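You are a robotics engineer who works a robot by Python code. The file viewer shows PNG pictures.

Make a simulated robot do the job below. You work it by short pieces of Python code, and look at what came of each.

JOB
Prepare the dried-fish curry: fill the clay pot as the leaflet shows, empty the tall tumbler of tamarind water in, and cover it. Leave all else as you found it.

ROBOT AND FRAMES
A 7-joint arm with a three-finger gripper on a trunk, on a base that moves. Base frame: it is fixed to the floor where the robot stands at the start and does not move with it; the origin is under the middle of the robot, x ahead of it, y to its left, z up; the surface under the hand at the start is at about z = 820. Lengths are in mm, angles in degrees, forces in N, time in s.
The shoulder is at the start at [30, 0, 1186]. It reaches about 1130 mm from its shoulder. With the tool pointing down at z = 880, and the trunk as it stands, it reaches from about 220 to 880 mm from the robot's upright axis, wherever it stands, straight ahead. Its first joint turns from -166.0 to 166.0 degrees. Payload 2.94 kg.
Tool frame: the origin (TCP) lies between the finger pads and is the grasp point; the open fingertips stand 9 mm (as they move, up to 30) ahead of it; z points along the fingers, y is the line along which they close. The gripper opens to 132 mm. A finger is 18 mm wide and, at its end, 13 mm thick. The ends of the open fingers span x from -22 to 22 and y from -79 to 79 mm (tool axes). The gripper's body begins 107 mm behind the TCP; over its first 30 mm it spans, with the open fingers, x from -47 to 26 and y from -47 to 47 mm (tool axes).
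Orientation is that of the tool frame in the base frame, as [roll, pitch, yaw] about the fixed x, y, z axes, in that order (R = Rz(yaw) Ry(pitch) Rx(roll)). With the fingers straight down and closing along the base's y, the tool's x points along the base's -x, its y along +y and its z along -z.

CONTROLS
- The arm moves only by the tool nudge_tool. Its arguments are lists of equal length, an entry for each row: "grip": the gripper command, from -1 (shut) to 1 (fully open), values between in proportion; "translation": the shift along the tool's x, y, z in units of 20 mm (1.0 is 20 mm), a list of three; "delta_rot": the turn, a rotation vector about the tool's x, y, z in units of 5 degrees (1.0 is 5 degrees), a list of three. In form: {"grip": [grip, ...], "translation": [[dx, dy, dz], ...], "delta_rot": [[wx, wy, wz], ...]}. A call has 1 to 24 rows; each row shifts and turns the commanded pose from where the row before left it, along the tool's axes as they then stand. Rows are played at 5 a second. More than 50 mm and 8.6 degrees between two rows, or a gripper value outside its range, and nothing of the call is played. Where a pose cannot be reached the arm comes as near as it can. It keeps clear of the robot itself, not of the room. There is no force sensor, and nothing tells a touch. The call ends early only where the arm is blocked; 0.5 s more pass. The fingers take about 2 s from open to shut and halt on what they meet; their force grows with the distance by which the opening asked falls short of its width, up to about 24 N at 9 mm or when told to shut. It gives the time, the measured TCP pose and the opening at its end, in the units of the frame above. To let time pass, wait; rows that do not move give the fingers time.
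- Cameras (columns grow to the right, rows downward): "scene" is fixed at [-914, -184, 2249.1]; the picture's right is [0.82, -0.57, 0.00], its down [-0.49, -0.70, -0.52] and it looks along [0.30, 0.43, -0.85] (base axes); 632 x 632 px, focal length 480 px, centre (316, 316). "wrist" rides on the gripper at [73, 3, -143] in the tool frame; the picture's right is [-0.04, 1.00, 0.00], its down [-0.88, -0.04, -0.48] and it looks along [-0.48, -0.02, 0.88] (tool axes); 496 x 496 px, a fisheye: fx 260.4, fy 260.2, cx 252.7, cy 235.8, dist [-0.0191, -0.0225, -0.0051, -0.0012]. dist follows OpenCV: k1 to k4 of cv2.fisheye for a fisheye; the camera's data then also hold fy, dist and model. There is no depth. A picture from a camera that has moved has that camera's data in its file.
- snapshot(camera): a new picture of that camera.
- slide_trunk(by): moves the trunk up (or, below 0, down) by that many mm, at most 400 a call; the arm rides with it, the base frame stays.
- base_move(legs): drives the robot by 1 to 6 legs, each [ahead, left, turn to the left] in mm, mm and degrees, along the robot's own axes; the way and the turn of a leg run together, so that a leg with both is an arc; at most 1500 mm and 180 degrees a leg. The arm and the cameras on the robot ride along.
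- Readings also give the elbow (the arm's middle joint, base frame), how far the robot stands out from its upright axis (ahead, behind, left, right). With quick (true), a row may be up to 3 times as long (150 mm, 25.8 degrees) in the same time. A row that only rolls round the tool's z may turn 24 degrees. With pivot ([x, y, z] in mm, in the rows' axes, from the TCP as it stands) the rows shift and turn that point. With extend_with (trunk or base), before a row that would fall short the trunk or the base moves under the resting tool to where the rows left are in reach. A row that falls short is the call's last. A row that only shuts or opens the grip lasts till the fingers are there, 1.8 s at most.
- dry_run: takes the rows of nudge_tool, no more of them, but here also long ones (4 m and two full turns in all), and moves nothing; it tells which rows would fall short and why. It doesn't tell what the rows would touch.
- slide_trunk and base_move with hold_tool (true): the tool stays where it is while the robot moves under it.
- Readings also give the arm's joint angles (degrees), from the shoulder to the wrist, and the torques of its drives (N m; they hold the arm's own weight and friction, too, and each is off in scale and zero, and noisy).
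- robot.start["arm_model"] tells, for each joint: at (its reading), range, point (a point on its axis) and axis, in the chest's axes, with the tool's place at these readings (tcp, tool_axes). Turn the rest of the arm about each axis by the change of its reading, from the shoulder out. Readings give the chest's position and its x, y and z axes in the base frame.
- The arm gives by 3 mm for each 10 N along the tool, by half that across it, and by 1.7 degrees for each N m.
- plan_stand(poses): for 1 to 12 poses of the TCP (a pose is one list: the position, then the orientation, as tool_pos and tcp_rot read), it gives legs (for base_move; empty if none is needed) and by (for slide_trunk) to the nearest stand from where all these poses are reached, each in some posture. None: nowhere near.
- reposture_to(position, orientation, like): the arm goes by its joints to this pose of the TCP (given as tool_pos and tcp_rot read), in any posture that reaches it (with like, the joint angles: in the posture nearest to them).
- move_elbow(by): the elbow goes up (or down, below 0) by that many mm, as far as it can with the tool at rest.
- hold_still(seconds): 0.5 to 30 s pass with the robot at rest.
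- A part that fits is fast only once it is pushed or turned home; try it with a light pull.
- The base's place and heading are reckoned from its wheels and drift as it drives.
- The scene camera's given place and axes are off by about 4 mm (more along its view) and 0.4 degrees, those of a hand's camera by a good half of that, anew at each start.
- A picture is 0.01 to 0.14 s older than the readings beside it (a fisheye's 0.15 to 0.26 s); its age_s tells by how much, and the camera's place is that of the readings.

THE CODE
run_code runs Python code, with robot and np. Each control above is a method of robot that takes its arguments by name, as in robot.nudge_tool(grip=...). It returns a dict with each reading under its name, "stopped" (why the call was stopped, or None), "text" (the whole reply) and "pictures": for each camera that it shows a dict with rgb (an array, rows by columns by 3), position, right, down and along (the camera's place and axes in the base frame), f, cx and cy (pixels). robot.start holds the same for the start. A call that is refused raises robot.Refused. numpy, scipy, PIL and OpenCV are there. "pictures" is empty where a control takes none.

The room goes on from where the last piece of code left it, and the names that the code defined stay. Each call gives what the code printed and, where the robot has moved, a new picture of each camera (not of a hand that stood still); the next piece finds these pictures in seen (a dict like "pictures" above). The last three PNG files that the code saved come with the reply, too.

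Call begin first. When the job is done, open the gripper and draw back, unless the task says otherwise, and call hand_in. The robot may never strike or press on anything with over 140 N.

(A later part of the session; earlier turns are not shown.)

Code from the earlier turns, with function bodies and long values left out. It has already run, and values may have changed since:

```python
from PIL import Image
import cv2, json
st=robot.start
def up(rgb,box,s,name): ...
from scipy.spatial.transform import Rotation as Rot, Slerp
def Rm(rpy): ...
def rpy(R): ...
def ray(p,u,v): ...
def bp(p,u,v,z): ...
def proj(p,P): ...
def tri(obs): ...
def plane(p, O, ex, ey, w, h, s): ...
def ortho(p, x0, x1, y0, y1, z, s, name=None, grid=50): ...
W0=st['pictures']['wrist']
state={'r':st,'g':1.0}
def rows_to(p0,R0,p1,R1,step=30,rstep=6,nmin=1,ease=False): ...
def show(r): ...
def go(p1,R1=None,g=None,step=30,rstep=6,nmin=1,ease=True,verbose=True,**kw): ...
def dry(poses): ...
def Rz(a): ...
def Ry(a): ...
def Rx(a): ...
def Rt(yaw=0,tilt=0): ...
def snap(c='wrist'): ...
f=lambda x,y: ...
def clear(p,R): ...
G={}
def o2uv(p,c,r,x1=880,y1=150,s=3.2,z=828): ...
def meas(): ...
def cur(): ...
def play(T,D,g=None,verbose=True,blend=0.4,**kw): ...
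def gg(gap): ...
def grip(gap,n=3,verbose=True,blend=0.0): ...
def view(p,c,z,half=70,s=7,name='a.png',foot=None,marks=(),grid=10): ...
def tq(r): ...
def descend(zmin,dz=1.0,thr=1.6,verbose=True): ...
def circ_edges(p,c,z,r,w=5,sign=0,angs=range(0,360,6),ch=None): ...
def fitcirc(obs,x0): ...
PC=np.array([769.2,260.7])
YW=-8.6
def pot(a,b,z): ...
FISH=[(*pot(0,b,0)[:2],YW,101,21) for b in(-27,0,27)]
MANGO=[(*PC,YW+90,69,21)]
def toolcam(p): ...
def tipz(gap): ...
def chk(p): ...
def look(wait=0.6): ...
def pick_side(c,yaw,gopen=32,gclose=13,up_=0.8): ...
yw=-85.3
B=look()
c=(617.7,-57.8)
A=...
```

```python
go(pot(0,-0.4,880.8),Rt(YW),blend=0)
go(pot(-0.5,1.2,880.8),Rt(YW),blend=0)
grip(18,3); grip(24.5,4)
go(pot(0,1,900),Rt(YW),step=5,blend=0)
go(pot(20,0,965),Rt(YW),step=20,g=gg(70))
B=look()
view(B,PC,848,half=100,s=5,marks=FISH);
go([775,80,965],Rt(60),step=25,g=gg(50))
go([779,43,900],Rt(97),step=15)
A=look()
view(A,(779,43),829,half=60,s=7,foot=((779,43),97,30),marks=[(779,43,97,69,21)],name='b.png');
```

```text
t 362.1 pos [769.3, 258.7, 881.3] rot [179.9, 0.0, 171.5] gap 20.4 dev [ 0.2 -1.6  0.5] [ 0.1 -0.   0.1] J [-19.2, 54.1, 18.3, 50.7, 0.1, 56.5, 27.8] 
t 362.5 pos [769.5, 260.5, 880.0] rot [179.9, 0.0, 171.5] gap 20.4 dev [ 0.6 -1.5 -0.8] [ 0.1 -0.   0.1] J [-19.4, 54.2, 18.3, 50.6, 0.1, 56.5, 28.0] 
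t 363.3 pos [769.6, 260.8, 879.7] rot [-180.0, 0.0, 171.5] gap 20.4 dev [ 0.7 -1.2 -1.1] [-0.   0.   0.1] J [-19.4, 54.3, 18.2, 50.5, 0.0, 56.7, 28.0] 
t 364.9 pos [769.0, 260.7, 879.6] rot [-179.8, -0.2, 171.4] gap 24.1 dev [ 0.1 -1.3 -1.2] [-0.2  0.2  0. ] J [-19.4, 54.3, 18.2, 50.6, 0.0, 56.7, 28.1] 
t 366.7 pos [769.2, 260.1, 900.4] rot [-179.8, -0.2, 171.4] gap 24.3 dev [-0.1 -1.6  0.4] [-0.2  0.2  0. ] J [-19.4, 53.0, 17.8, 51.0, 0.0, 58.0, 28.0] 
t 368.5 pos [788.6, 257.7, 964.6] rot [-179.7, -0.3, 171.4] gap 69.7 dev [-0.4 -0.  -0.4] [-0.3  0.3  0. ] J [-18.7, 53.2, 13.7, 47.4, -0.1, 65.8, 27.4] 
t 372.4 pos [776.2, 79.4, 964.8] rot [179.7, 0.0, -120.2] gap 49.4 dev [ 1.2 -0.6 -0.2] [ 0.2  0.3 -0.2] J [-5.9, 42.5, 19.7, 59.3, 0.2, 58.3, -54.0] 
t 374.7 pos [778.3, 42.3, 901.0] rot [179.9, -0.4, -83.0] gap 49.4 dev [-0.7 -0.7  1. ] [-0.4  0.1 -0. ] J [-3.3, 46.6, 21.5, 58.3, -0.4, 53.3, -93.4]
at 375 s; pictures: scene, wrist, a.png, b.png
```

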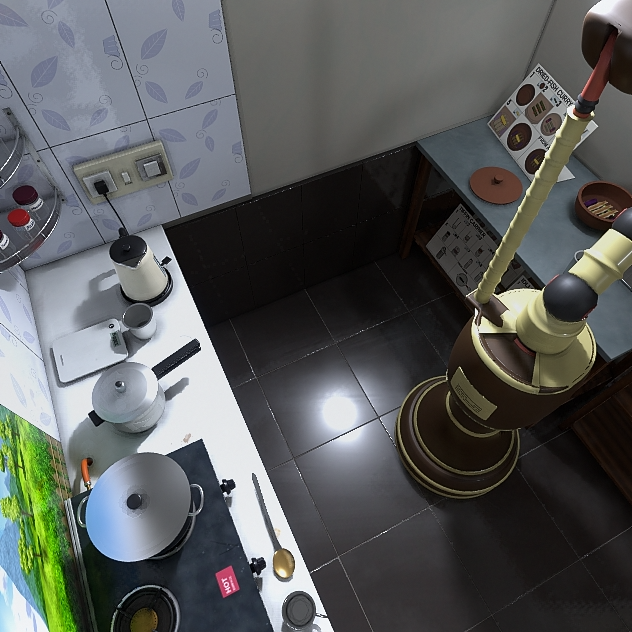

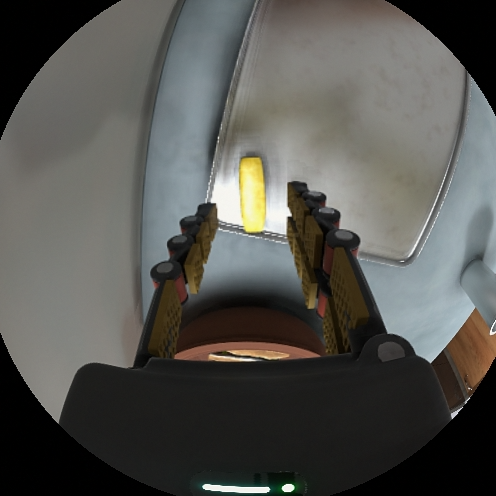

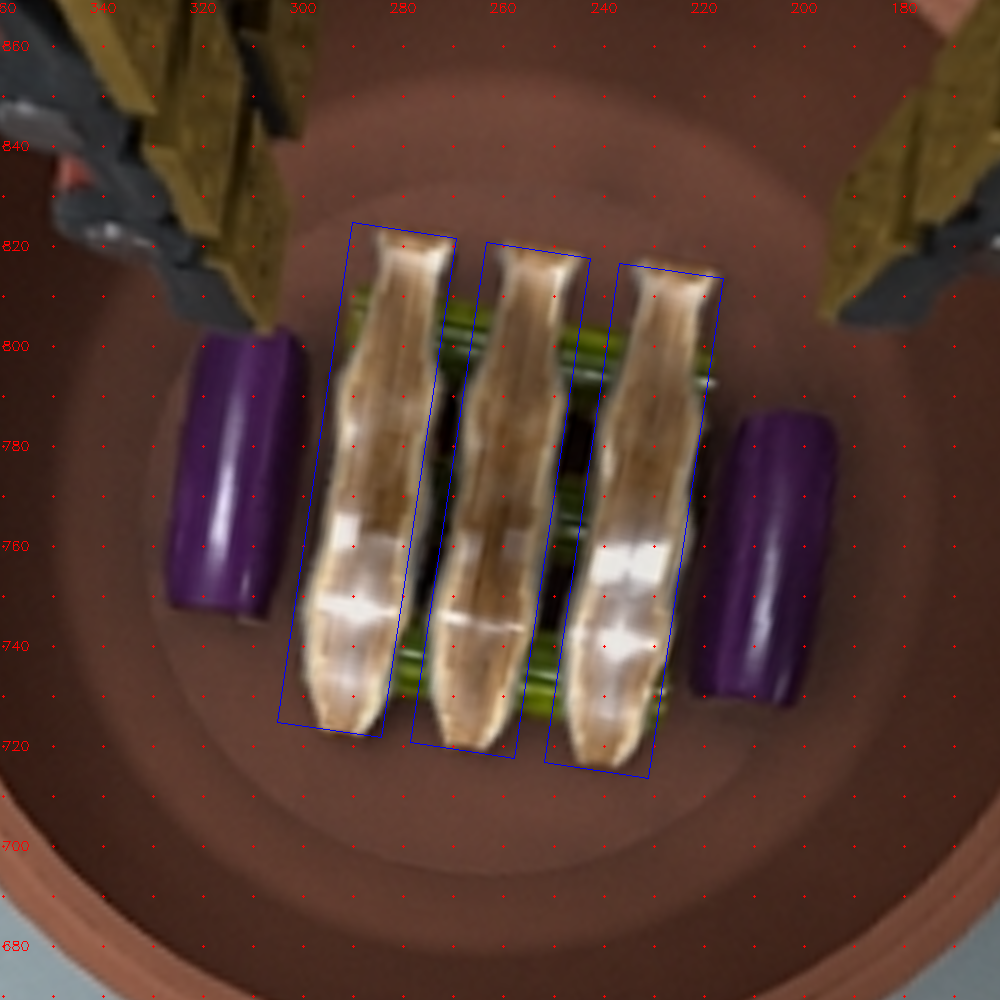

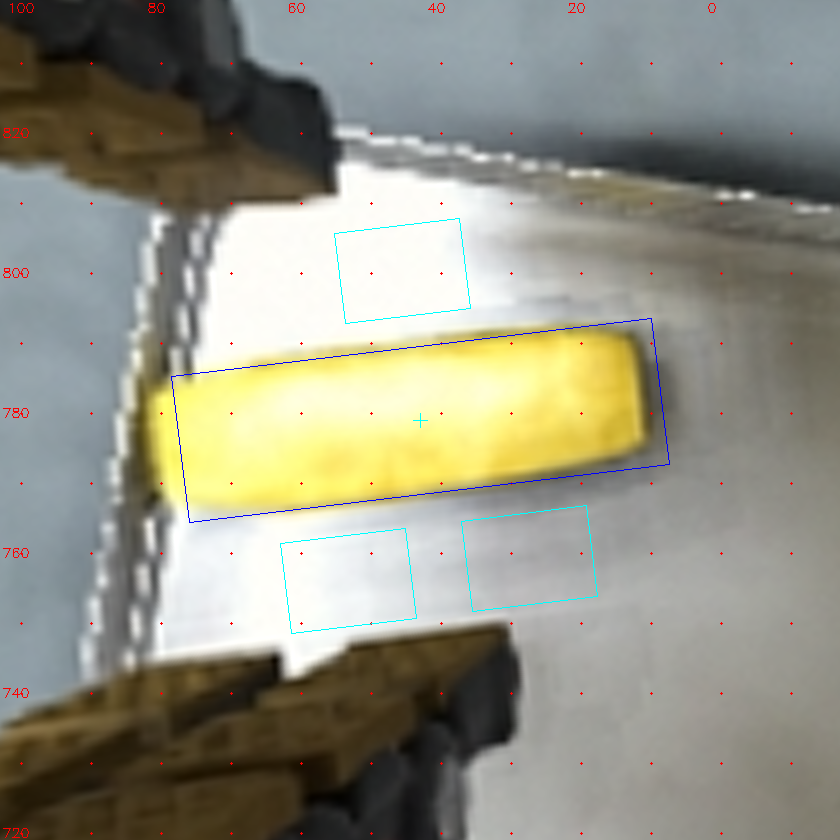

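```python
c=(778.6,44)
zg,zc=pick_side(c,97,gopen=29,gclose=14.5,up_=1.8)
A=look(0.6); 
view(A,c,833+880-zg,half=60,s=6,foot=(c,97,21),marks=[(*c,97,69,21)],name='b.png');
if state['r']['finger_gap']>17:
    go([778,55,955],Rt(95),step=20)
    go(pot(0,0,955),Rt(YW+90),step=20)
    go(pot(0,0,898),Rt(YW+90),step=12)
    go(pot(0,0,887),Rt(YW+90),step=3)
    A=look(); show(state['r'])
    view(A,PC,833+887-zg,half=100,s=5,marks=FISH+MANGO);
```

```text
contact at 853.2
t 384.2 pos [778.8, 45.0, 854.3] rot [-179.9, -0.1, -82.9] gap 21.9 dev [ 0.2  1.  -0.7] [-0.1 -0.1  0.1] J [-3.4, 50.0, 22.5, 57.0, -0.1, 50.2, -93.6] 
t 386.6 pos [777.7, 45.1, 879.1] rot [-179.8, -0.1, -82.9] gap 21.9 dev [-0.9  1.1 -0.9] [-0.1 -0.2  0.1] J [-3.4, 47.9, 22.0, 57.9, -0.1, 51.7, -93.5] 
t 388.8 pos [777.5, 55.8, 956.1] rot [179.7, 0.0, -84.9] gap 21.9 dev [-0.5  0.8  1.1] [-0.   0.3  0.1] J [-4.1, 43.3, 19.8, 58.9, 0.1, 57.9, -91.2] 
t 391.8 pos [770.9, 261.6, 955.7] rot [-179.9, -0.1, -98.9] gap 21.9 dev [1.7 0.9 0.7] [-0.1 -0.1 -0.3] J [-19.3, 49.7, 16.3, 51.7, 0.0, 61.9, -61.7] 
t 393.6 pos [769.7, 261.4, 899.6] rot [-179.9, 0.0, -98.9] gap 21.9 dev [0.5 0.7 1.6] [-0.  -0.1 -0.3] J [-19.4, 52.8, 17.9, 51.2, 0.0, 57.5, -61.7] 
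t 395.4 pos [770.5, 259.8, 887.6] rot [-180.0, -0.1, -98.3] gap 21.9 dev [ 1.3 -0.9  0.6] [-0.1  0.   0.3] J [-19.3, 53.8, 18.1, 50.8, -0.1, 56.9, -62.3] 
t 396.0 pos [770.6, 259.8, 887.6] rot [-180.0, -0.1, -98.3] gap 21.9 J [-19.3, 53.8, 18.1, 50.7, -0.1, 56.9, -62.3] stopped None
at 396 s; pictures: scene, wrist, b.png, a.png
```

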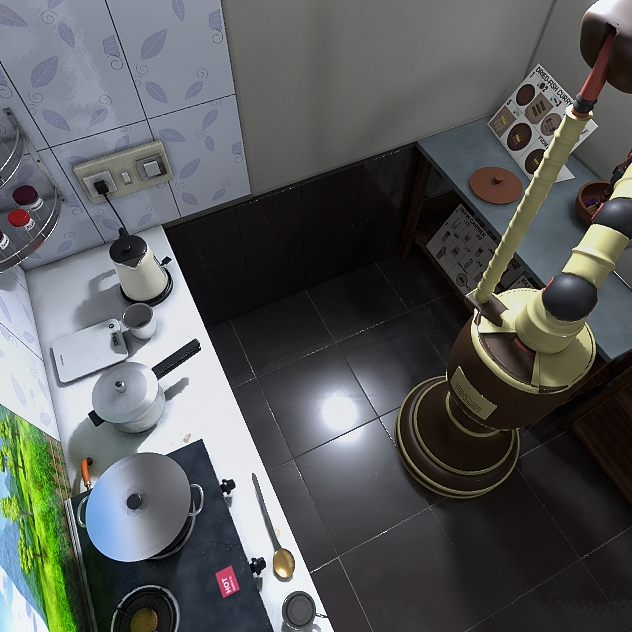

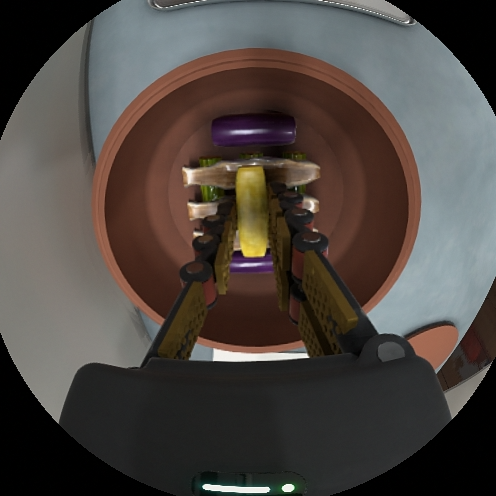

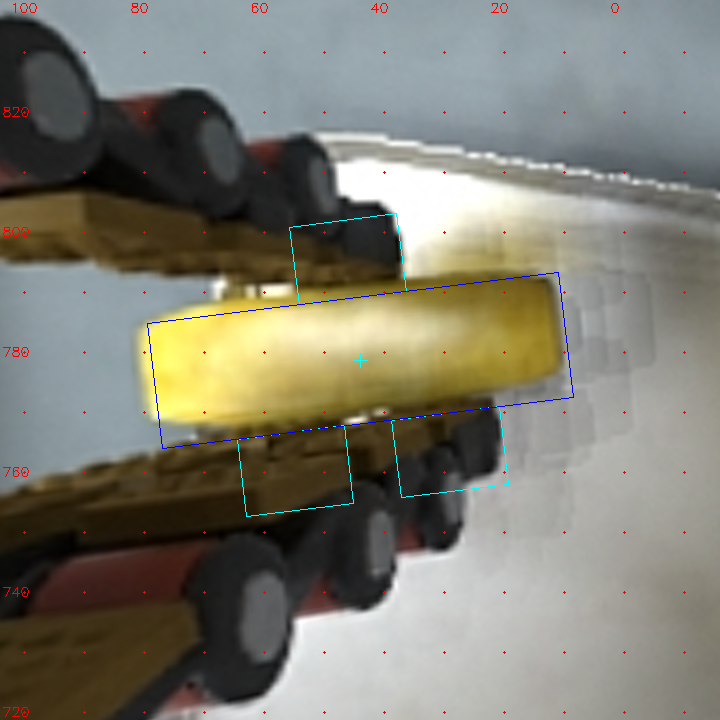

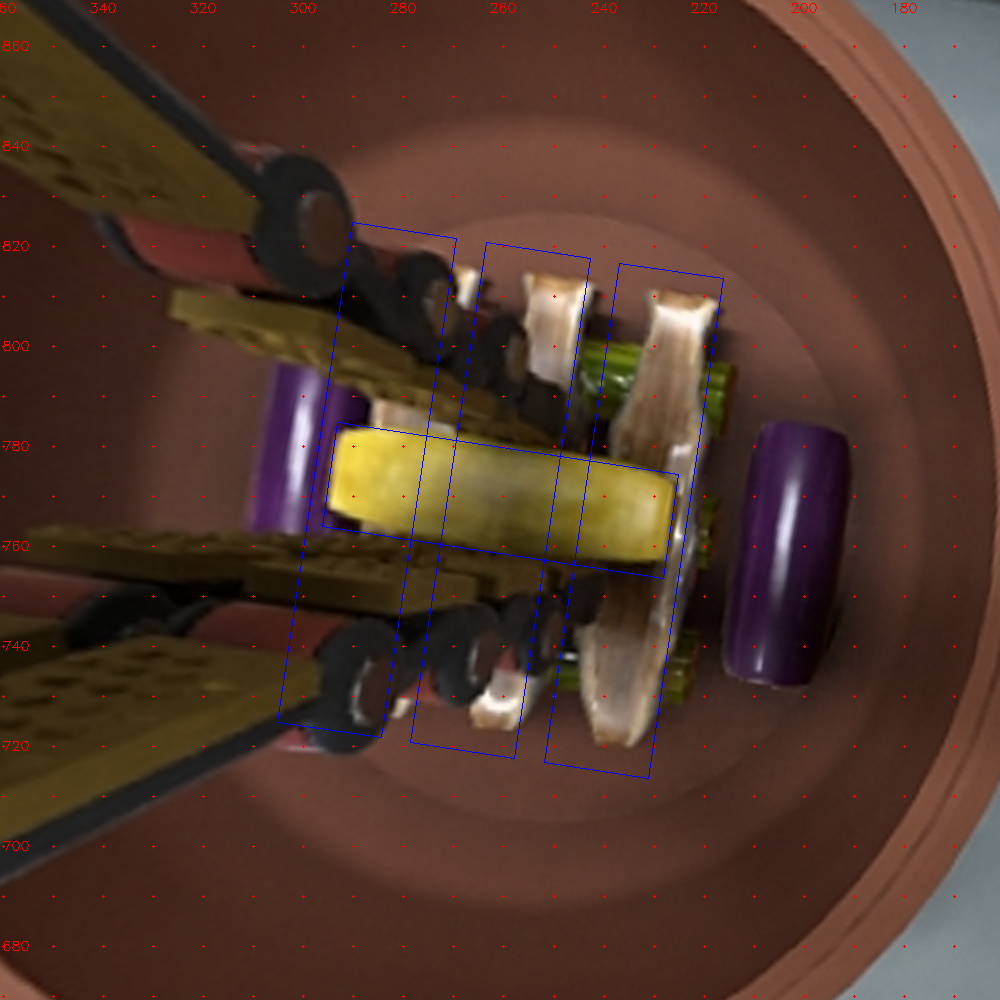

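```python
go(pot(-0.3,0,884),Rt(YW+90),step=3)
zc=descend(877,thr=1.3,verbose=False)
go(pot(-0.3,0,(zc or 880)+1.3),Rt(YW+90),blend=0)
grip(19.5,3); grip(26,4)
go(pot(0,0,905),Rt(YW+90),step=5,blend=0)
go(pot(0,0,965),Rt(YW+60),step=20,g=gg(132))
go(pot(40,0,965),Rt(YW),step=20)
F1=look()
view(F1,PC,848,half=100,s=5,marks=MANGO,grid=0);
go([620,200,1060],Rt(0),step=30)
U1=look()
go([510,115,1040],Rt(0),step=30)
U2=look()
up(U2['rgb'],(170,20,340,190),5,'b.png')
```

```text
t 396.8 pos [769.1, 259.3, 882.6] rot [-180.0, -0.1, -98.3] gap 21.9 dev [ 0.2 -1.4 -1.4] [-0.1  0.   0.3] J [-19.3, 54.0, 18.2, 50.8, -0.1, 56.6, -62.2] 
contact at 882.3
t 399.6 pos [769.9, 260.9, 884.3] rot [-179.7, 0.3, -98.8] gap 21.9 dev [1.  0.2 0.7] [ 0.3 -0.3 -0.2] J [-19.3, 53.6, 18.4, 51.0, 0.2, 56.1, -61.9] 
t 400.3 pos [769.0, 260.4, 883.3] rot [-179.8, 0.2, -98.8] gap 21.9 dev [ 0.1 -0.3 -0.3] [ 0.2 -0.2 -0.2] J [-19.4, 53.6, 18.4, 51.1, 0.2, 56.2, -61.9] 
t 401.7 pos [769.9, 260.6, 882.6] rot [-179.9, 0.1, -98.9] gap 25.8 dev [ 1.  -0.1 -1. ] [ 0.1 -0.1 -0.3] J [-19.3, 53.7, 18.4, 51.0, 0.1, 56.3, -61.9] 
t 403.4 pos [768.1, 260.1, 905.2] rot [-179.9, 0.1, -98.9] gap 25.8 dev [-1.1 -0.6  0.2] [ 0.1 -0.1 -0.3] J [-19.3, 52.1, 18.0, 51.6, 0.1, 57.6, -61.8] 
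t 405.5 pos [768.8, 259.1, 965.5] rot [179.7, 0.1, -128.7] gap 131.7 dev [-0.4 -1.6  0.5] [ 0.3  0.2 -0.1] J [-19.2, 48.9, 16.1, 52.0, 0.4, 62.6, -32.3] 
t 408.4 pos [809.4, 255.3, 965.4] rot [179.8, -0.2, 171.1] gap 131.7 dev [0.6 0.6 0.4] [ 0.2  0.2 -0.3] J [-18.0, 57.4, 11.1, 42.7, 0.2, 68.6, 26.9] 
t 411.4 pos [620.1, 199.4, 1059.8] rot [179.9, 0.3, 179.9] gap 131.7 dev [ 0.1 -0.6 -0.2] [ 0.1 -0.3 -0.1] J [-18.7, 17.8, 25.4, 81.7, 0.0, 54.4, 18.8] 
t 413.7 pos [508.1, 113.7, 1039.3] rot [179.9, 0.3, 179.9] gap 131.7 dev [-1.9 -1.3 -0.7] [ 0.1 -0.3 -0.1] J [-13.3, 1.7, 32.0, 101.4, 0.1, 44.3, 13.3]
at 414 s; pictures: scene, wrist, a.png, b.png
```

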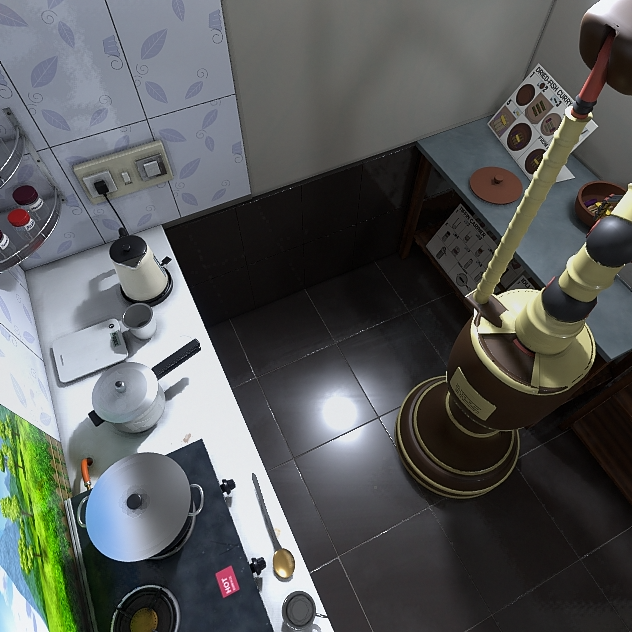

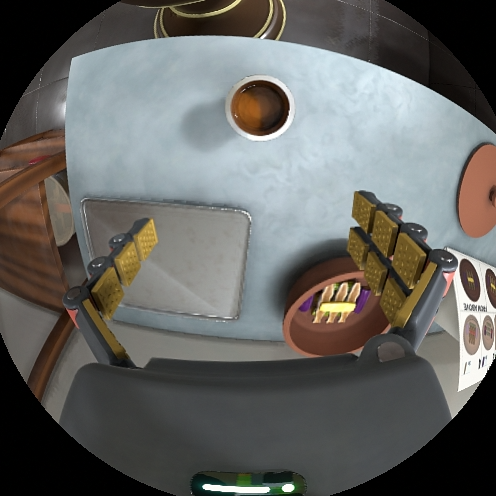

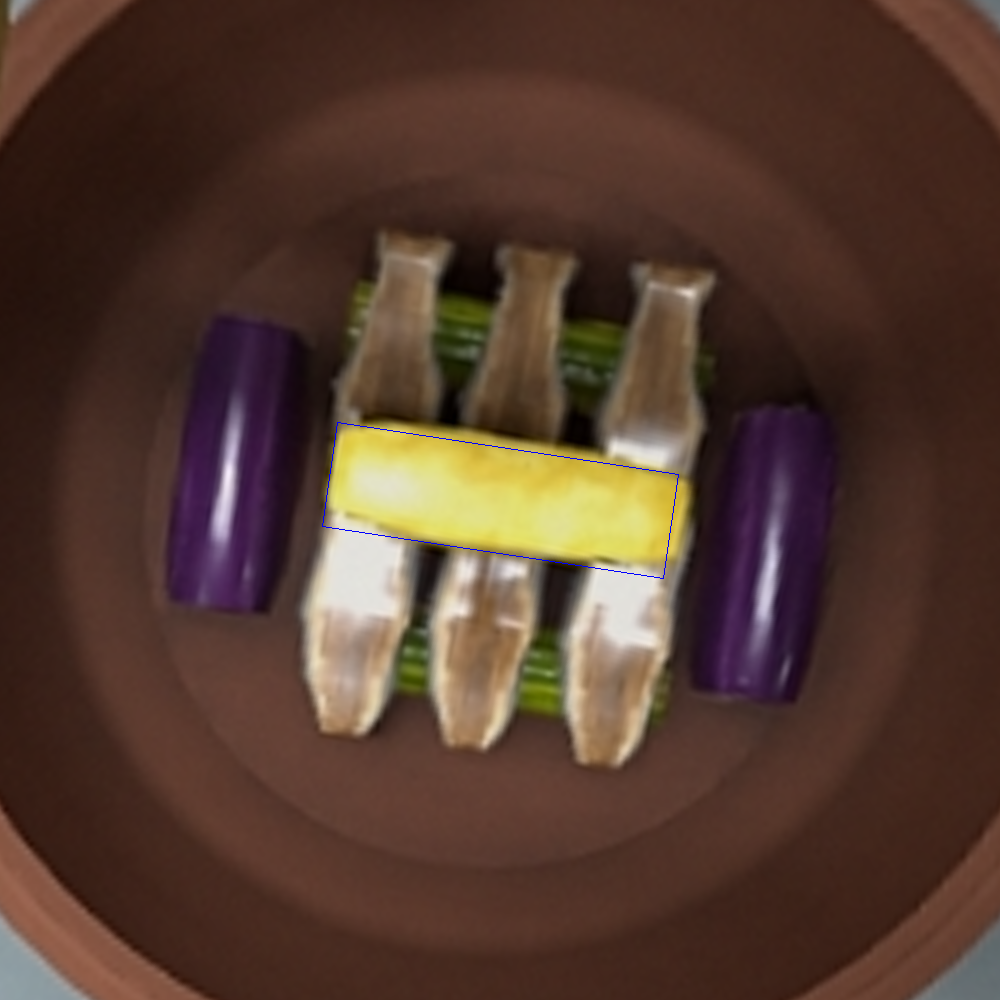

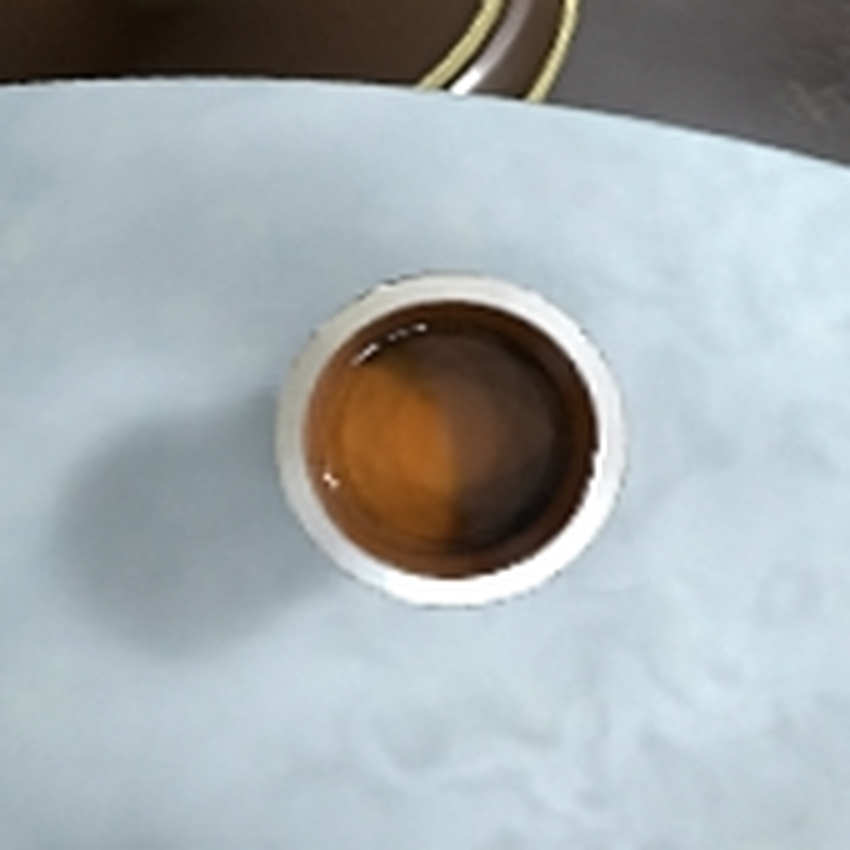

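```python
up(W0['rgb'],(100,140,200,240),8,'a.png')
up(U1['rgb'],(130,0,260,130),7,'b.png')
up(G[1][1]['rgb'],(390,100,496,206),8,'c.png')
print(tri([(U2,170+451/5-.5,20+439/5-.5),(W0,335/2.4-.5,463/2.4-.5)]))
```

```text
(array([437.47701161, 125.87411596, 922.67240664]), [[-0.6, -0.9], [0.5, 0.7]])
at 414 s; pictures: a.png, b.png, c.png
```

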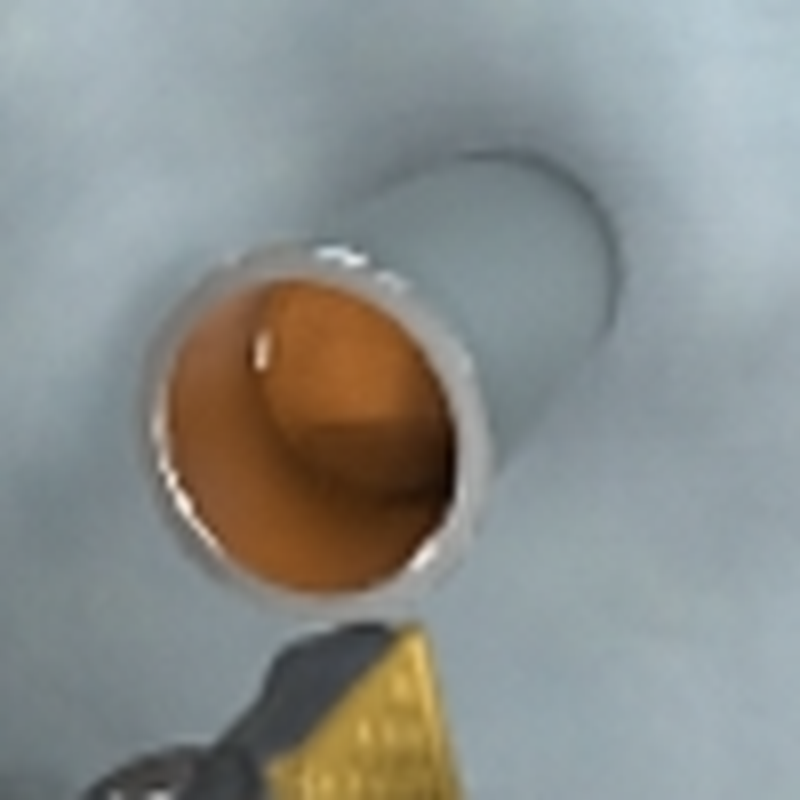

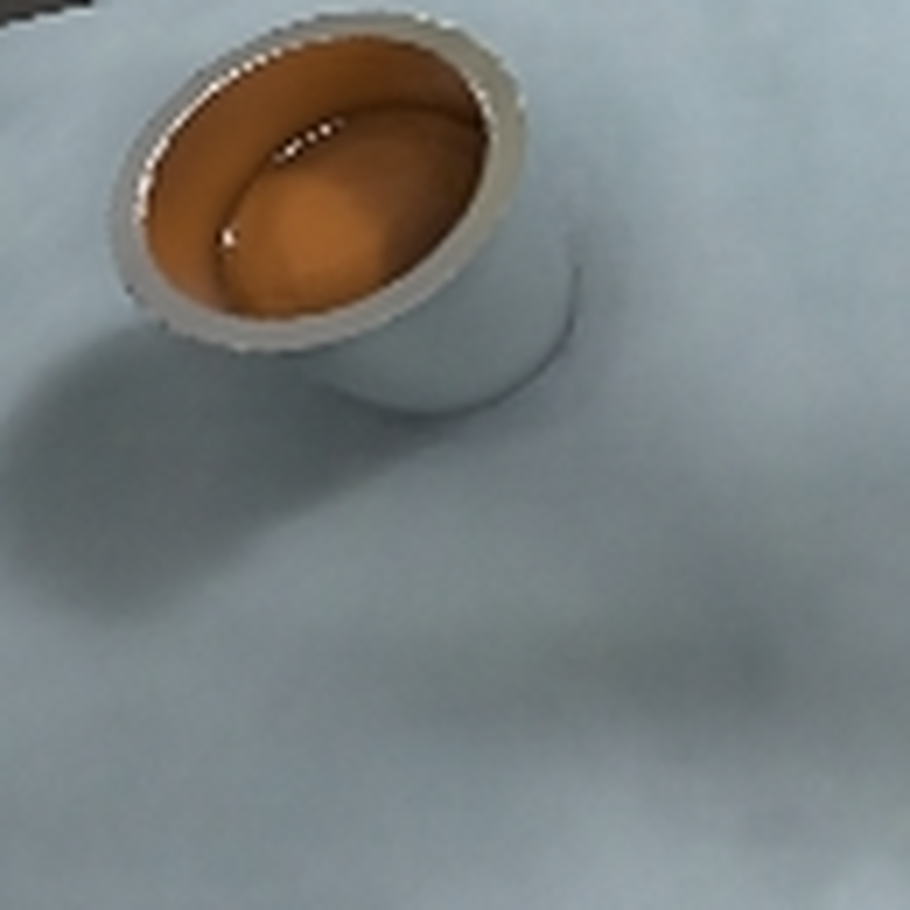

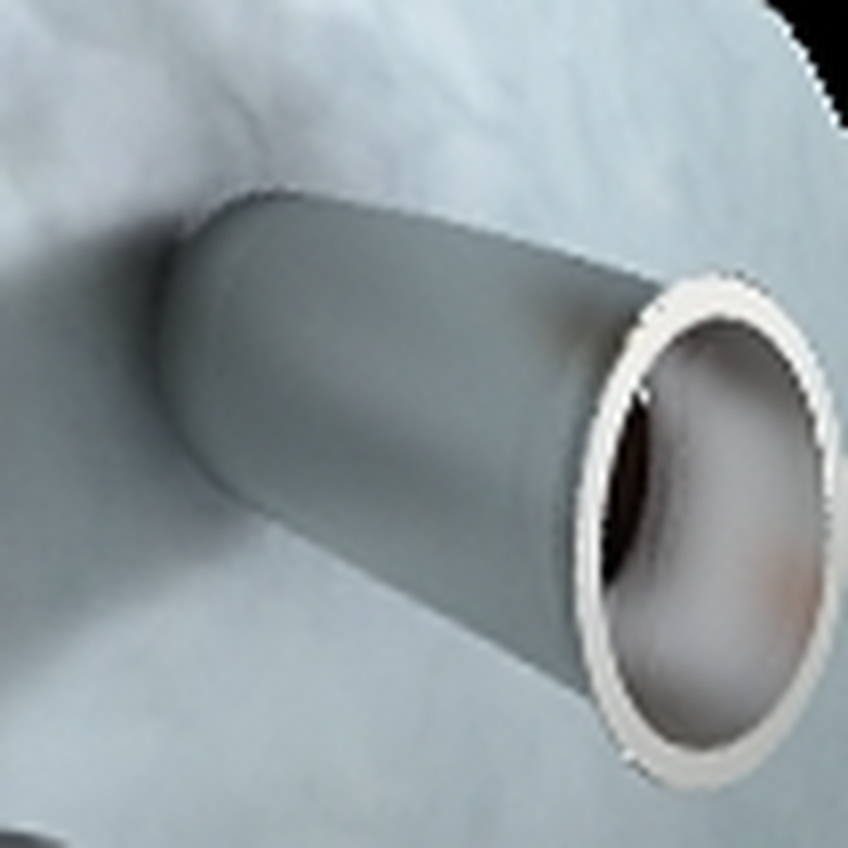

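```python
def pts(p,x0,y0,s,L): return [(p,x0+x/s-.5,y0+y/s-.5) for x,y in L]
G1=G[1][1]
inner=pts(W0,100,140,8,[(167,430),(290,278),(456,450),(330,595),(200,315),(400,320),(215,545),(425,545)])+pts(U1,130,0,7,[(148,220),(350,35),(488,130),(270,320),(220,80),(420,255)])+pts(U2,170,20,5,[(304,440),(450,299),(599,440),(452,578)])+pts(G1,390,100,8,[(600,550),(725,318),(826,520),(700,748)])
print('inner',fitcirc(inner,[437,126,922,27]))
outer=pts(U1,130,0,7,[(108,220),(370,10),(527,125),(270,353)])+pts(U2,170,20,5,[(275,440),(450,270),(628,440),(452,607)])+pts(G1,390,100,8,[(575,560),(725,274),(700,792)])+pts(W0,100,140,8,[(138,430),(300,243),(494,450),(330,620)])
print('outer',fitcirc(outer,[437,126,922,32]))
base=pts(W0,100,140,8,[(490,152),(570,178),(621,270),(610,330)])+pts(U1,130,0,7,[(580,280),(555,350),(440,414),(350,392)])+pts(G1,390,100,8,[(270,192),(190,240),(160,340),(190,450),(240,500)])
print('base',fitcirc(base,[437,126,820,26]))
liq=pts(W0,100,140,8,[(255,350),(290,440),(390,497)])+pts(U1,130,0,7,[(215,260),(280,150),(400,104),(470,115)])+pts(U2,170,20,5,[(330,440),(450,325),(572,440),(452,553)])+pts(G1,390,100,8,[(648,450),(635,540)])
print('liquid',fitcirc(liq,[437,126,890,26]))
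print(st['arm_model'])
```

```text
inner (array([437.5, 125.8, 929.5,  27.6]), np.float64(0.49), 22)
outer (array([438.1, 126.5, 929.7,  33.5]), np.float64(0.25), 15)
base (array([437.6, 125.3, 823.3,  26.5]), np.float64(0.12), 13)
liquid (array([436.4, 125.3, 891.1,  26. ]), np.float64(0.54), 13)
{'at': [-35.74, -1.86, 27.16, 104.64, 0.02, 49.91, 35.73], 'range': [[-164.0, 164.0], [-84.0, 118.0], [-26.0, 95.0], [2.0, 147.0], [-164.0, 164.0], [-115.0, 115.0], [-172.0, 172.0]], 'point': [[27.0, -2.7, -176.8], [26.5, -3.2, 1.1], [19.9, -8.1, 224.6], [127.4, 69.2, 409.5], [231.4, 144.1, 357.1], [406.7, 270.3, 177.8], [407.0, 270.6, 107.8]], 'axis': [[0.003, 0.0027, -1.0], [-0.5841, 0.8117, 0.0005], [-0.5841, 0.8117, 0.0005], [-0.5841, 0.8117, 0.0005], [0.6243, 0.4496, -0.6388], [-0.584, 0.8118, 0.0007], [0.005, 0.0044, -1.0]], 'slides': [False, False, False, False, False, False, False], 'tcp': [408.0, 271.5, -90.2], 'tool_axes': [[-1.0, 0.0, -0.005], [0.0, 1.0, 0.0044], [0.005, 0.0044, -1.0]]}
at 414 s; pictures: none, as the robot has not moved
```

```python
AM=st['arm_model']; q0=np.array(AM['at']); AP=np.array(AM['point']); AX=np.array(AM['axis']); AX/=np.linalg.norm(AX,axis=1)[:,None]; RNG=np.array(AM['range'])
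def fk(q):
    R=np.eye(3); t=np.zeros(3); P=[]; Aa=[]
    for i in range(7):
        P.append(R@AP[i]+t); Aa.append(R@AX[i])
        Ri=Rot.from_rotvec(AX[i]*np.radians(q[i]-q0[i])).as_matrix()
        t=R@(AP[i]-Ri@AP[i])+t; R=R@Ri
    cp=np.array(state['r']['chest position']); CA=np.array(state['r']['chest axes']).T
    return CA@(R@np.array(AM['tcp'])+t)+cp, CA@R@np.array(AM['tool_axes']).T, np.array(P)@CA.T+cp, np.array(Aa)@CA.T
def ik(p,R,q):
    q=np.array(q,float)
    for _ in range(60):
        pp,RR,P,Aa=fk(q); e=np.concatenate([(p-pp)/300,Rot.from_matrix(R@RR.T).as_rotvec()])
        if np.linalg.norm(e)<1e-4: break
        J=np.vstack([np.cross(Aa,pp-P).T/300,Aa.T])
        dq=J.T@np.linalg.solve(J@J.T+1e-4*np.eye(6),e); q=np.clip(q+np.degrees(dq)*min(1,0.2/np.abs(dq).max()),RNG[:,0],RNG[:,1])
    return q,np.linalg.norm(e)
def preview(poses,q=None):
    q=np.array(state['r']['joint angles'] if q is None else q); p0,R0=fk(q)[:2]
    for p1,R1 in poses:
        rv=Rot.from_matrix(R0.T@R1).as_rotvec(); em=0; j6=999
        for s in np.linspace(0,1,13)[1:]:
            q,e=ik(p0+(np.asarray(p1)-p0)*s,R0@Rot.from_rotvec(rv*s).as_matrix(),q); em=max(em,e); j6=min(j6,abs(q[5]))
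        P=fk(q)[2]; print(np.round(p1),np.round(q),'err',round(em,3),'min|J6|',round(j6),'W',np.round(P[5]),'E',np.round(P[3]))
        p0=np.asarray(p1,float);R0=R1
    return q
print(fk(state['r']['joint angles'])[0],state['r']['tool_pos'])
TC=np.array([437.7,125.8]); BETA=15; ZG=880; LIPH=929.6-ZG; LIPR=33.5
def Rs_(a,b=None): return Rt(a+180,-(90-(BETA if b is None else b)))
def dirv(a): return np.array([np.cos(np.radians(a)),np.sin(np.radians(a)),0])
def pourpose(lip,a,sg,th):
    # sg=+1: pour to the right of the approach direction a
    Q=Rot.from_rotvec(dirv(a)*np.radians(th)*sg).as_matrix(); d=dirv(a-90*sg)
    return np.asarray(lip)-Q@(d*LIPR+np.array([0,0,LIPH])),Q@Rs_(a)
for a0,a1,sg in((95,60,1),(95,60,-1),(-70,-15,1),(-70,-15,-1)):
    print(a0,a1,sg)
    g0=np.array([*TC,ZG]); pre=g0-dirv(a0)*100
    lip=pot(-55,0,950)
    preview([(pre+[0,0,130],Rt(a0+180 if a0<0 else a0-180,0)),(pre+[0,0,100],Rs_(a0)),(pre,Rs_(a0)),(g0,Rs_(a0)),(g0+[0,0,110],Rs_(a0))]+[pourpose(lip+[0,0,dz],a1,sg,th) for th,dz in((0,90),(55,0),(90,-20),(125,-20))])
```

```text
[ 506.19189508  112.20270245 1043.03773451] [508.4, 113.7, 1039.5]
95 60 1
[ 446.   26. 1010.] [ -4.  -5.  36. 111.  -0.  37.  89.] err 0.0 min|J6| 37 W [ 446.   26. 1278.] E [ 163.    7. 1581.]
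[446.  26. 980.] [28. 25. 45. 90. 55. 86. 16.] err 0.0 min|J6| 38 W [ 469. -232. 1049.] E [ 314. -150. 1426.]
[446.  26. 880.] [28. 38. 48. 82. 55. 82. 11.] err 0.0 min|J6| 82 W [ 469. -232.  949.] E [ 352. -170. 1343.]
[438. 126. 880.] [17. 34. 51. 87. 66. 78.  8.] err 0.0 min|J6| 78 W [ 460. -132.  949.] E [ 366. -104. 1352.]
[438. 126. 990.] [17. 20. 48. 97. 65. 81. 15.] err 0.0 min|J6| 78 W [ 460. -132. 1059.] E [ 316.  -88. 1446.]
[686. 286. 990.] [ -7.  26.  45.  85. 119.  62.  21.] err 0.0 min|J6| 62 W [ 556.   61. 1060.] E [ 353.   37. 1421.]
[663. 299. 949.] [ -5.  41.  37.  82. 108.  74.  75.] err 0.0 min|J6| 63 W [583.  46. 989.] E [ 403.   30. 1362.]
[672. 294. 964.] [ -4.  47.  33.  80. 108.  84. 109.] err 0.0 min|J6| 75 W [603.  35. 963.] E [ 422.   23. 1337.]
[696. 280. 986.] [ -3.  52.  29.  79. 112.  91. 143.] err 0.0 min|J6| 84 W [616.  27. 946.] E [ 435.   18. 1319.]
95 60 -1
[ 446.   26. 1010.] [ -4.  -5.  36. 111.  -0.  37.  89.] err 0.0 min|J6| 37 W [ 446.   26. 1278.] E [ 163.    7. 1581.]
[446.  26. 980.] [28. 25. 45. 90. 55. 86. 16.] err 0.0 min|J6| 38 W [ 469. -232. 1049.] E [ 314. -150. 1426.]
[446.  26. 880.] [28. 38. 48. 82. 55. 82. 11.] err 0.0 min|J6| 82 W [ 469. -232.  949.] E [ 352. -170. 1343.]
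[438. 126. 880.] [17. 34. 51. 87. 66. 78.  8.] err 0.0 min|J6| 78 W [ 460. -132.  949.] E [ 366. -104. 1352.]
[438. 126. 990.] [17. 20. 48. 97. 65. 81. 15.] err 0.0 min|J6| 78 W [ 460. -132. 1059.] E [ 316.  -88. 1446.]
[744. 252. 990.] [ -3.  33.  41.  77. 112.  61.  28.] err 0.0 min|J6| 61 W [ 614.   28. 1060.] E [ 378.   16. 1400.]
[767. 239. 949.] [ -5.  33.  53.  69. 131.  64. -37.] err 0.0 min|J6| 60 W [588.  43. 989.] E [ 378.   26. 1346.]
[758. 244. 964.] [ -6.  32.  60.  64. 139.  72. -75.] err 0.0 min|J6| 65 W [568.  55. 963.] E [ 369.   34. 1327.]
[733. 258. 986.] [  -7.   31.   66.   60.  139.   81. -109.] err 0.0 min|J6| 73 W [555.  62. 946.] E [ 360.   38. 1311.]
-70 -15 1
[ 403.  220. 1010.] [-31.  -3.  36. 109.  -0.  38. -79.] err 0.0 min|J6| 38 W [ 404.  220. 1278.] E [ 156.   73. 1577.]
[403. 220. 980.] [-59.  32.  39.  86. -49.  90. -18.] err 0.0 min|J6| 40 W [ 315.  463. 1049.] E [ 210.  291. 1412.]
[403. 220. 880.] [-59.  44.  41.  78. -49.  86. -14.] err 0.0 min|J6| 86 W [315. 463. 949.] E [ 230.  323. 1331.]
[438. 126. 880.] [-49.  39.  45.  85. -59.  81. -10.] err 0.0 min|J6| 81 W [349. 369. 949.] E [ 270.  276. 1346.]
[438. 126. 990.] [-49.  25.  42.  94. -58.  85. -16.] err 0.0 min|J6| 81 W [ 349.  369. 1059.] E [ 238.  239. 1438.]
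[723. 301. 990.] [ -40.   33.   39.   81. -115.   61.  -26.] err 0.0 min|J6| 61 W [ 473.  368. 1060.] E [ 298.  221. 1406.]
[730. 327. 949.] [ -38.   34.   51.   72. -134.   65.   39.] err 0.0 min|J6| 60 W [466. 339. 989.] E [ 308.  215. 1352.]
[728. 317. 964.] [ -37.   33.   57.   68. -142.   73.   77.] err 0.0 min|J6| 65 W [460. 317. 963.] E [ 308.  204. 1333.]
[720. 290. 986.] [ -35.   32.   63.   65. -142.   82.  111.] err 0.0 min|J6| 74 W [456. 302. 946.] E [ 306.  194. 1318.]
-70 -15 -1
[ 403.  220. 1010.] [-31.  -3.  36. 109.  -0.  38. -79.] err 0.0 min|J6| 38 W [ 404.  220. 1278.] E [ 156.   73. 1577.]
[403. 220. 980.] [-59.  32.  39.  86. -49.  90. -18.] err 0.0 min|J6| 40 W [ 315.  463. 1049.] E [ 210.  291. 1412.]
[403. 220. 880.] [-59.  44.  41.  78. -49.  86. -14.] err 0.0 min|J6| 86 W [315. 463. 949.] E [ 230.  323. 1331.]
[438. 126. 880.] [-49.  39.  45.  85. -59.  81. -10.] err 0.0 min|J6| 81 W [349. 369. 949.] E [ 270.  276. 1346.]
[438. 126. 990.] [-49.  25.  42.  94. -58.  85. -16.] err 0.0 min|J6| 81 W [ 349.  369. 1059.] E [ 238.  239. 1438.]
[706. 237. 990.] [ -36.   27.   43.   88. -122.   62.  -20.] err 0.0 min|J6| 62 W [ 456.  304. 1060.] E [ 297.  189. 1425.]
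[699. 211. 949.] [ -38.   41.   36.   84. -111.   74.  -74.] err 0.0 min|J6| 62 W [464. 333. 989.] E [ 328.  227. 1366.]
[702. 221. 964.] [ -39.   48.   31.   82. -110.   83. -108.] err 0.0 min|J6| 75 W [470. 355. 963.] E [ 336.  246. 1341.]
[709. 248. 986.] [ -40.   52.   27.   81. -114.   91. -142.] err 0.0 min|J6| 84 W [474. 370. 946.] E [ 341.  258. 1323.]
at 414 s; pictures: none, as the robot has not moved
```

```python
a0=-70; a1=-15; sg=-1
g0=np.array([*TC,ZG]); pre=g0-dirv(a0)*105
sched=[(0,1050),(25,1015),(45,980),(55,963),(70,948),(90,935),(110,930),(130,930)]
LIPXY=pot(-62,-18,0)[:2]
seq=[(pre+[0,0,135],Rt(110,0)),(pre+[0,0,105],Rs_(a0)),(pre,Rs_(a0)),(g0,Rs_(a0)),(g0+[0,0,120],Rs_(a0))]+[pourpose([*LIPXY,z],a1,sg,th) for th,z in sched]
r=dry(seq)
# clearance of hand and cup from the pot's rim
hand=[[x,s*y,z] for s in(-1,1) for x in(-22,0,22) for y,z in[(42,30),(44,15),(46,0),(50,-20),(52,-35),(54,-60),(55,-85)]]+[[x,y,z] for x in(-47,0,26) for y in(-47,0,47) for z in(-107,-137)]+[[x,y,-130] for x in(60,95) for y in(-25,25)]
hand=np.array(hand,float)
cup=np.array([[r_*np.cos(t),r_*np.sin(t),z] for t in np.linspace(0,2*np.pi,24) for z,r_ in[(LIPH,33.5),(30,29),(10,29),(-10,28),(-30,28),(-62,27)]])@Rs_(0)
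for th,z in sched:
    p,R=pourpose([*LIPXY,z],a1,sg,th); out=[]
    for S in(hand,cup):
        Pw=S@R.T+p; rr=np.hypot(*(Pw[:,:2]-PC).T); dd=np.hypot(np.maximum(np.abs(rr-103)-6,0),np.maximum(Pw[:,2]-897,0)); out.append((round(dd.min()),round(Pw[:,2].min())))
    print(th,np.round(p),out)
if 'would fall short' not in r['text']:
    go(*seq[0],step=25)
    go(*seq[1],rstep=5,g=gg(105))
    go(*seq[2],step=15)
    A=look()
```

```text
every row is in reach
0 [ 697.  220. 1000.] [(74, 971), (41, 938)]
25 [692. 203. 984.] [(52, 940), (20, 917)]
45 [690. 195. 969.] [(24, 918), (15, 906)]
55 [690. 194. 962.] [(15, 911), (24, 904)]
70 [690. 196. 963.] [(15, 909), (30, 916)]
90 [692. 204. 968.] [(20, 914), (43, 935)]
110 [696. 218. 978.] [(21, 912), (41, 930)]
130 [701. 236. 988.] [(28, 888), (41, 930)]
t 419.2 pos [401.2, 225.2, 1014.5] rot [179.9, -0.1, -69.9] gap 131.7 dev [-0.6  0.7 -0.5] [-0.1  0.1  0.1] J [-31.2, -3.7, 35.1, 109.5, -0.1, 39.1, -78.8] 
t 422.9 pos [402.7, 225.4, 984.4] rot [178.8, -75.0, -68.8] gap 104.8 dev [ 0.9  0.9 -0.6] [-0.1  0.3  0. ] J [-58.7, 30.5, 39.0, 86.8, -48.8, 90.2, -18.3] 
t 425.1 pos [401.6, 224.0, 880.8] rot [178.9, -75.0, -68.9] gap 104.8 dev [-0.2 -0.5  0.8] [-0.1  0.3  0. ] J [-58.8, 42.7, 40.9, 79.1, -48.9, 86.0, -13.5]
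at 426 s; pictures: scene, wrist
```

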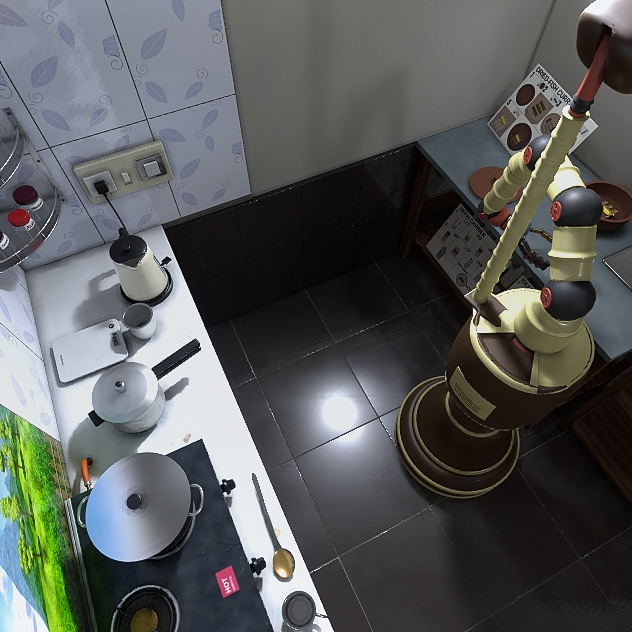

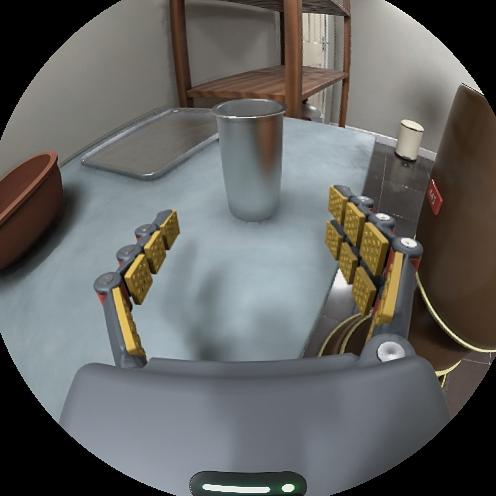

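```python
def overlay(p,circs,box,s,name):
    im=np.array(Image.fromarray(p['rgb']).crop(box).resize((int((box[2]-box[0])*s),int((box[3]-box[1])*s)),Image.LANCZOS))
    t=np.linspace(0,2*np.pi,48)
    for x,y,z,r_ in circs:
        uv=proj(p,np.stack([x+r_*np.cos(t),y+r_*np.sin(t),0*t+z],1))
        for u,v in uv: cv2.circle(im,(int((u+.5-box[0])*s),int((v+.5-box[1])*s)),1,(255,0,0),-1)
    Image.fromarray(im).save(name)
CUP=[(*TC,929.6,33.5),(*TC,880,28.5),(*TC,822,26.5)]
overlay(A,CUP,(180,80,330,240),5,'a.png')
go(g0-dirv(a0)*40,Rs_(a0),step=10)
go(g0,Rs_(a0),step=6,g=gg(85))
B=look()
overlay(B,CUP,(130,60,380,340),3.5,'b.png')
```

```text
t 428.0 pos [423.4, 163.7, 881.2] rot [-178.9, -75.1, -71.2] gap 105.0 dev [-0.6  0.3  1.2] [-0.  -0.3 -0.1] J [-53.1, 39.5, 43.7, 83.7, -54.7, 82.4, -10.5] 
t 430.1 pos [437.6, 126.3, 880.2] rot [-179.4, -75.2, -70.8] gap 85.3 dev [-0.1  0.5  0.2] [-0.1 -0.2 -0.2] J [-49.1, 37.9, 45.1, 86.1, -58.7, 80.6, -9.2]
at 431 s; pictures: scene, wrist, a.png, b.png
```

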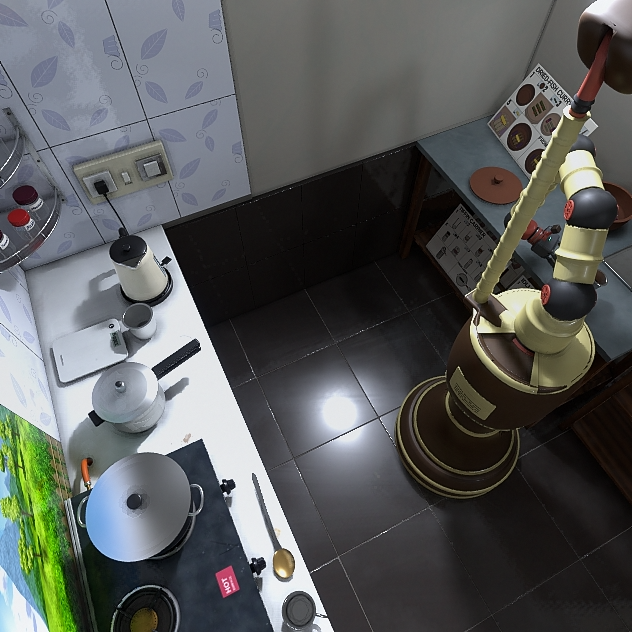

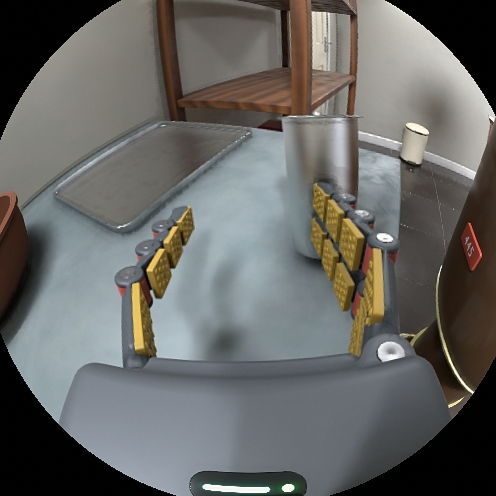

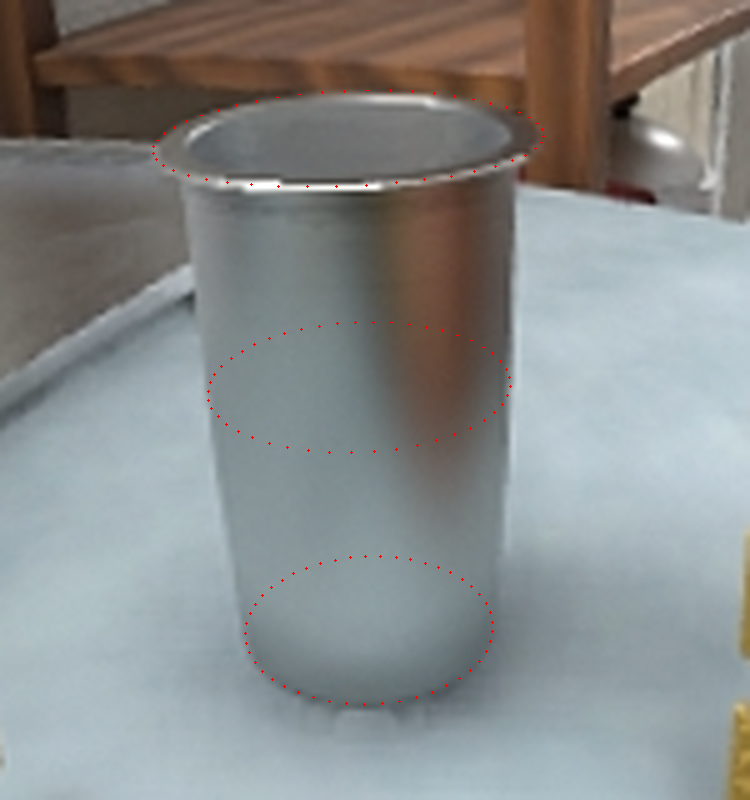

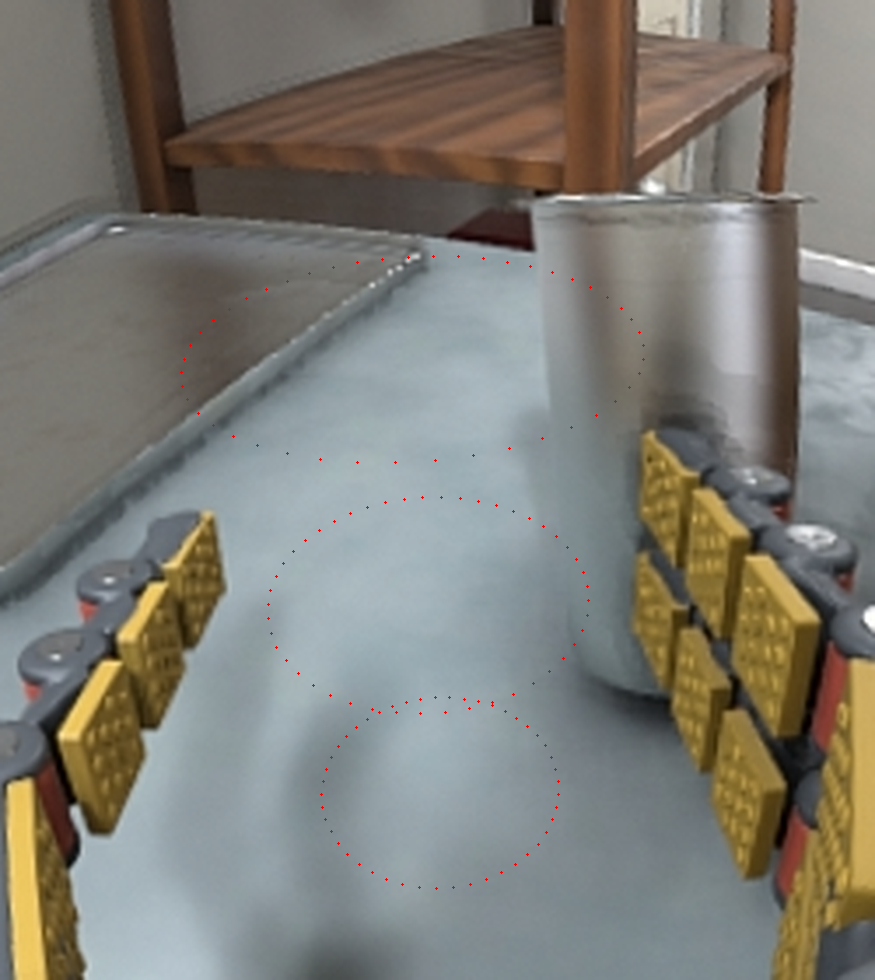

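```python
Bn=seen['wrist']; Sn=seen['scene']
up(Bn['rgb'],(250,90,420,300),5.5,'a.png')
up(Sn['rgb'],(500,190,632,320),7,'b.png')
print(state['r']['text'])
for nm,(u,v) in dict(base_near=(315,259),base_left=(293,240)).items(): print(nm,bp(Bn,u,v,819))
d1=ray(Bn,130+512/3.5,60+203/3.5); d2=ray(Bn,130+820/3.5,60+200/3.5)
ang=np.arccos(d1@d2); dm=(d1+d2)/np.linalg.norm(d1+d2); print('rim centre',Bn['position']+dm*33.5/np.sin(ang/2),Bn['position'])
```

```text
t: 430.7
tool_pos: [437.7, 126.3, 880.2]
tcp_rot: [-179.2, -75.3, -71.0]
finger_gap: 85.3
joint angles: [-49.1, 37.9, 45.1, 86.1, -58.7, 80.6, -9.2]
joint torques: [0.08, -33.12, -13.97, -1.58, -0.52, 3.11, -0.26]
elbow: [267.0, 274.2, 1351.3]
trunk travel left (down, up): [-250.0, 290.0]
robot x, y, heading: [1.1, -1.4, 0.0]
stands out: [498.0, 270.0, 427.0, 270.0]
chest position: [4.4, 5.0, 1187.3]
chest axes: [[1.0, 0.0, -0.0036], [0.0, 1.0, -0.0042], [0.0036, 0.0042, 1.0]]
base_near [397.16016686  83.90783286 819.        ]
base_left [420.99916043  66.2313614  819.        ]
rim centre [409.29615094  43.33102906 930.01444146] [393.  237.9 987. ]
at 431 s; pictures: a.png, b.png
```

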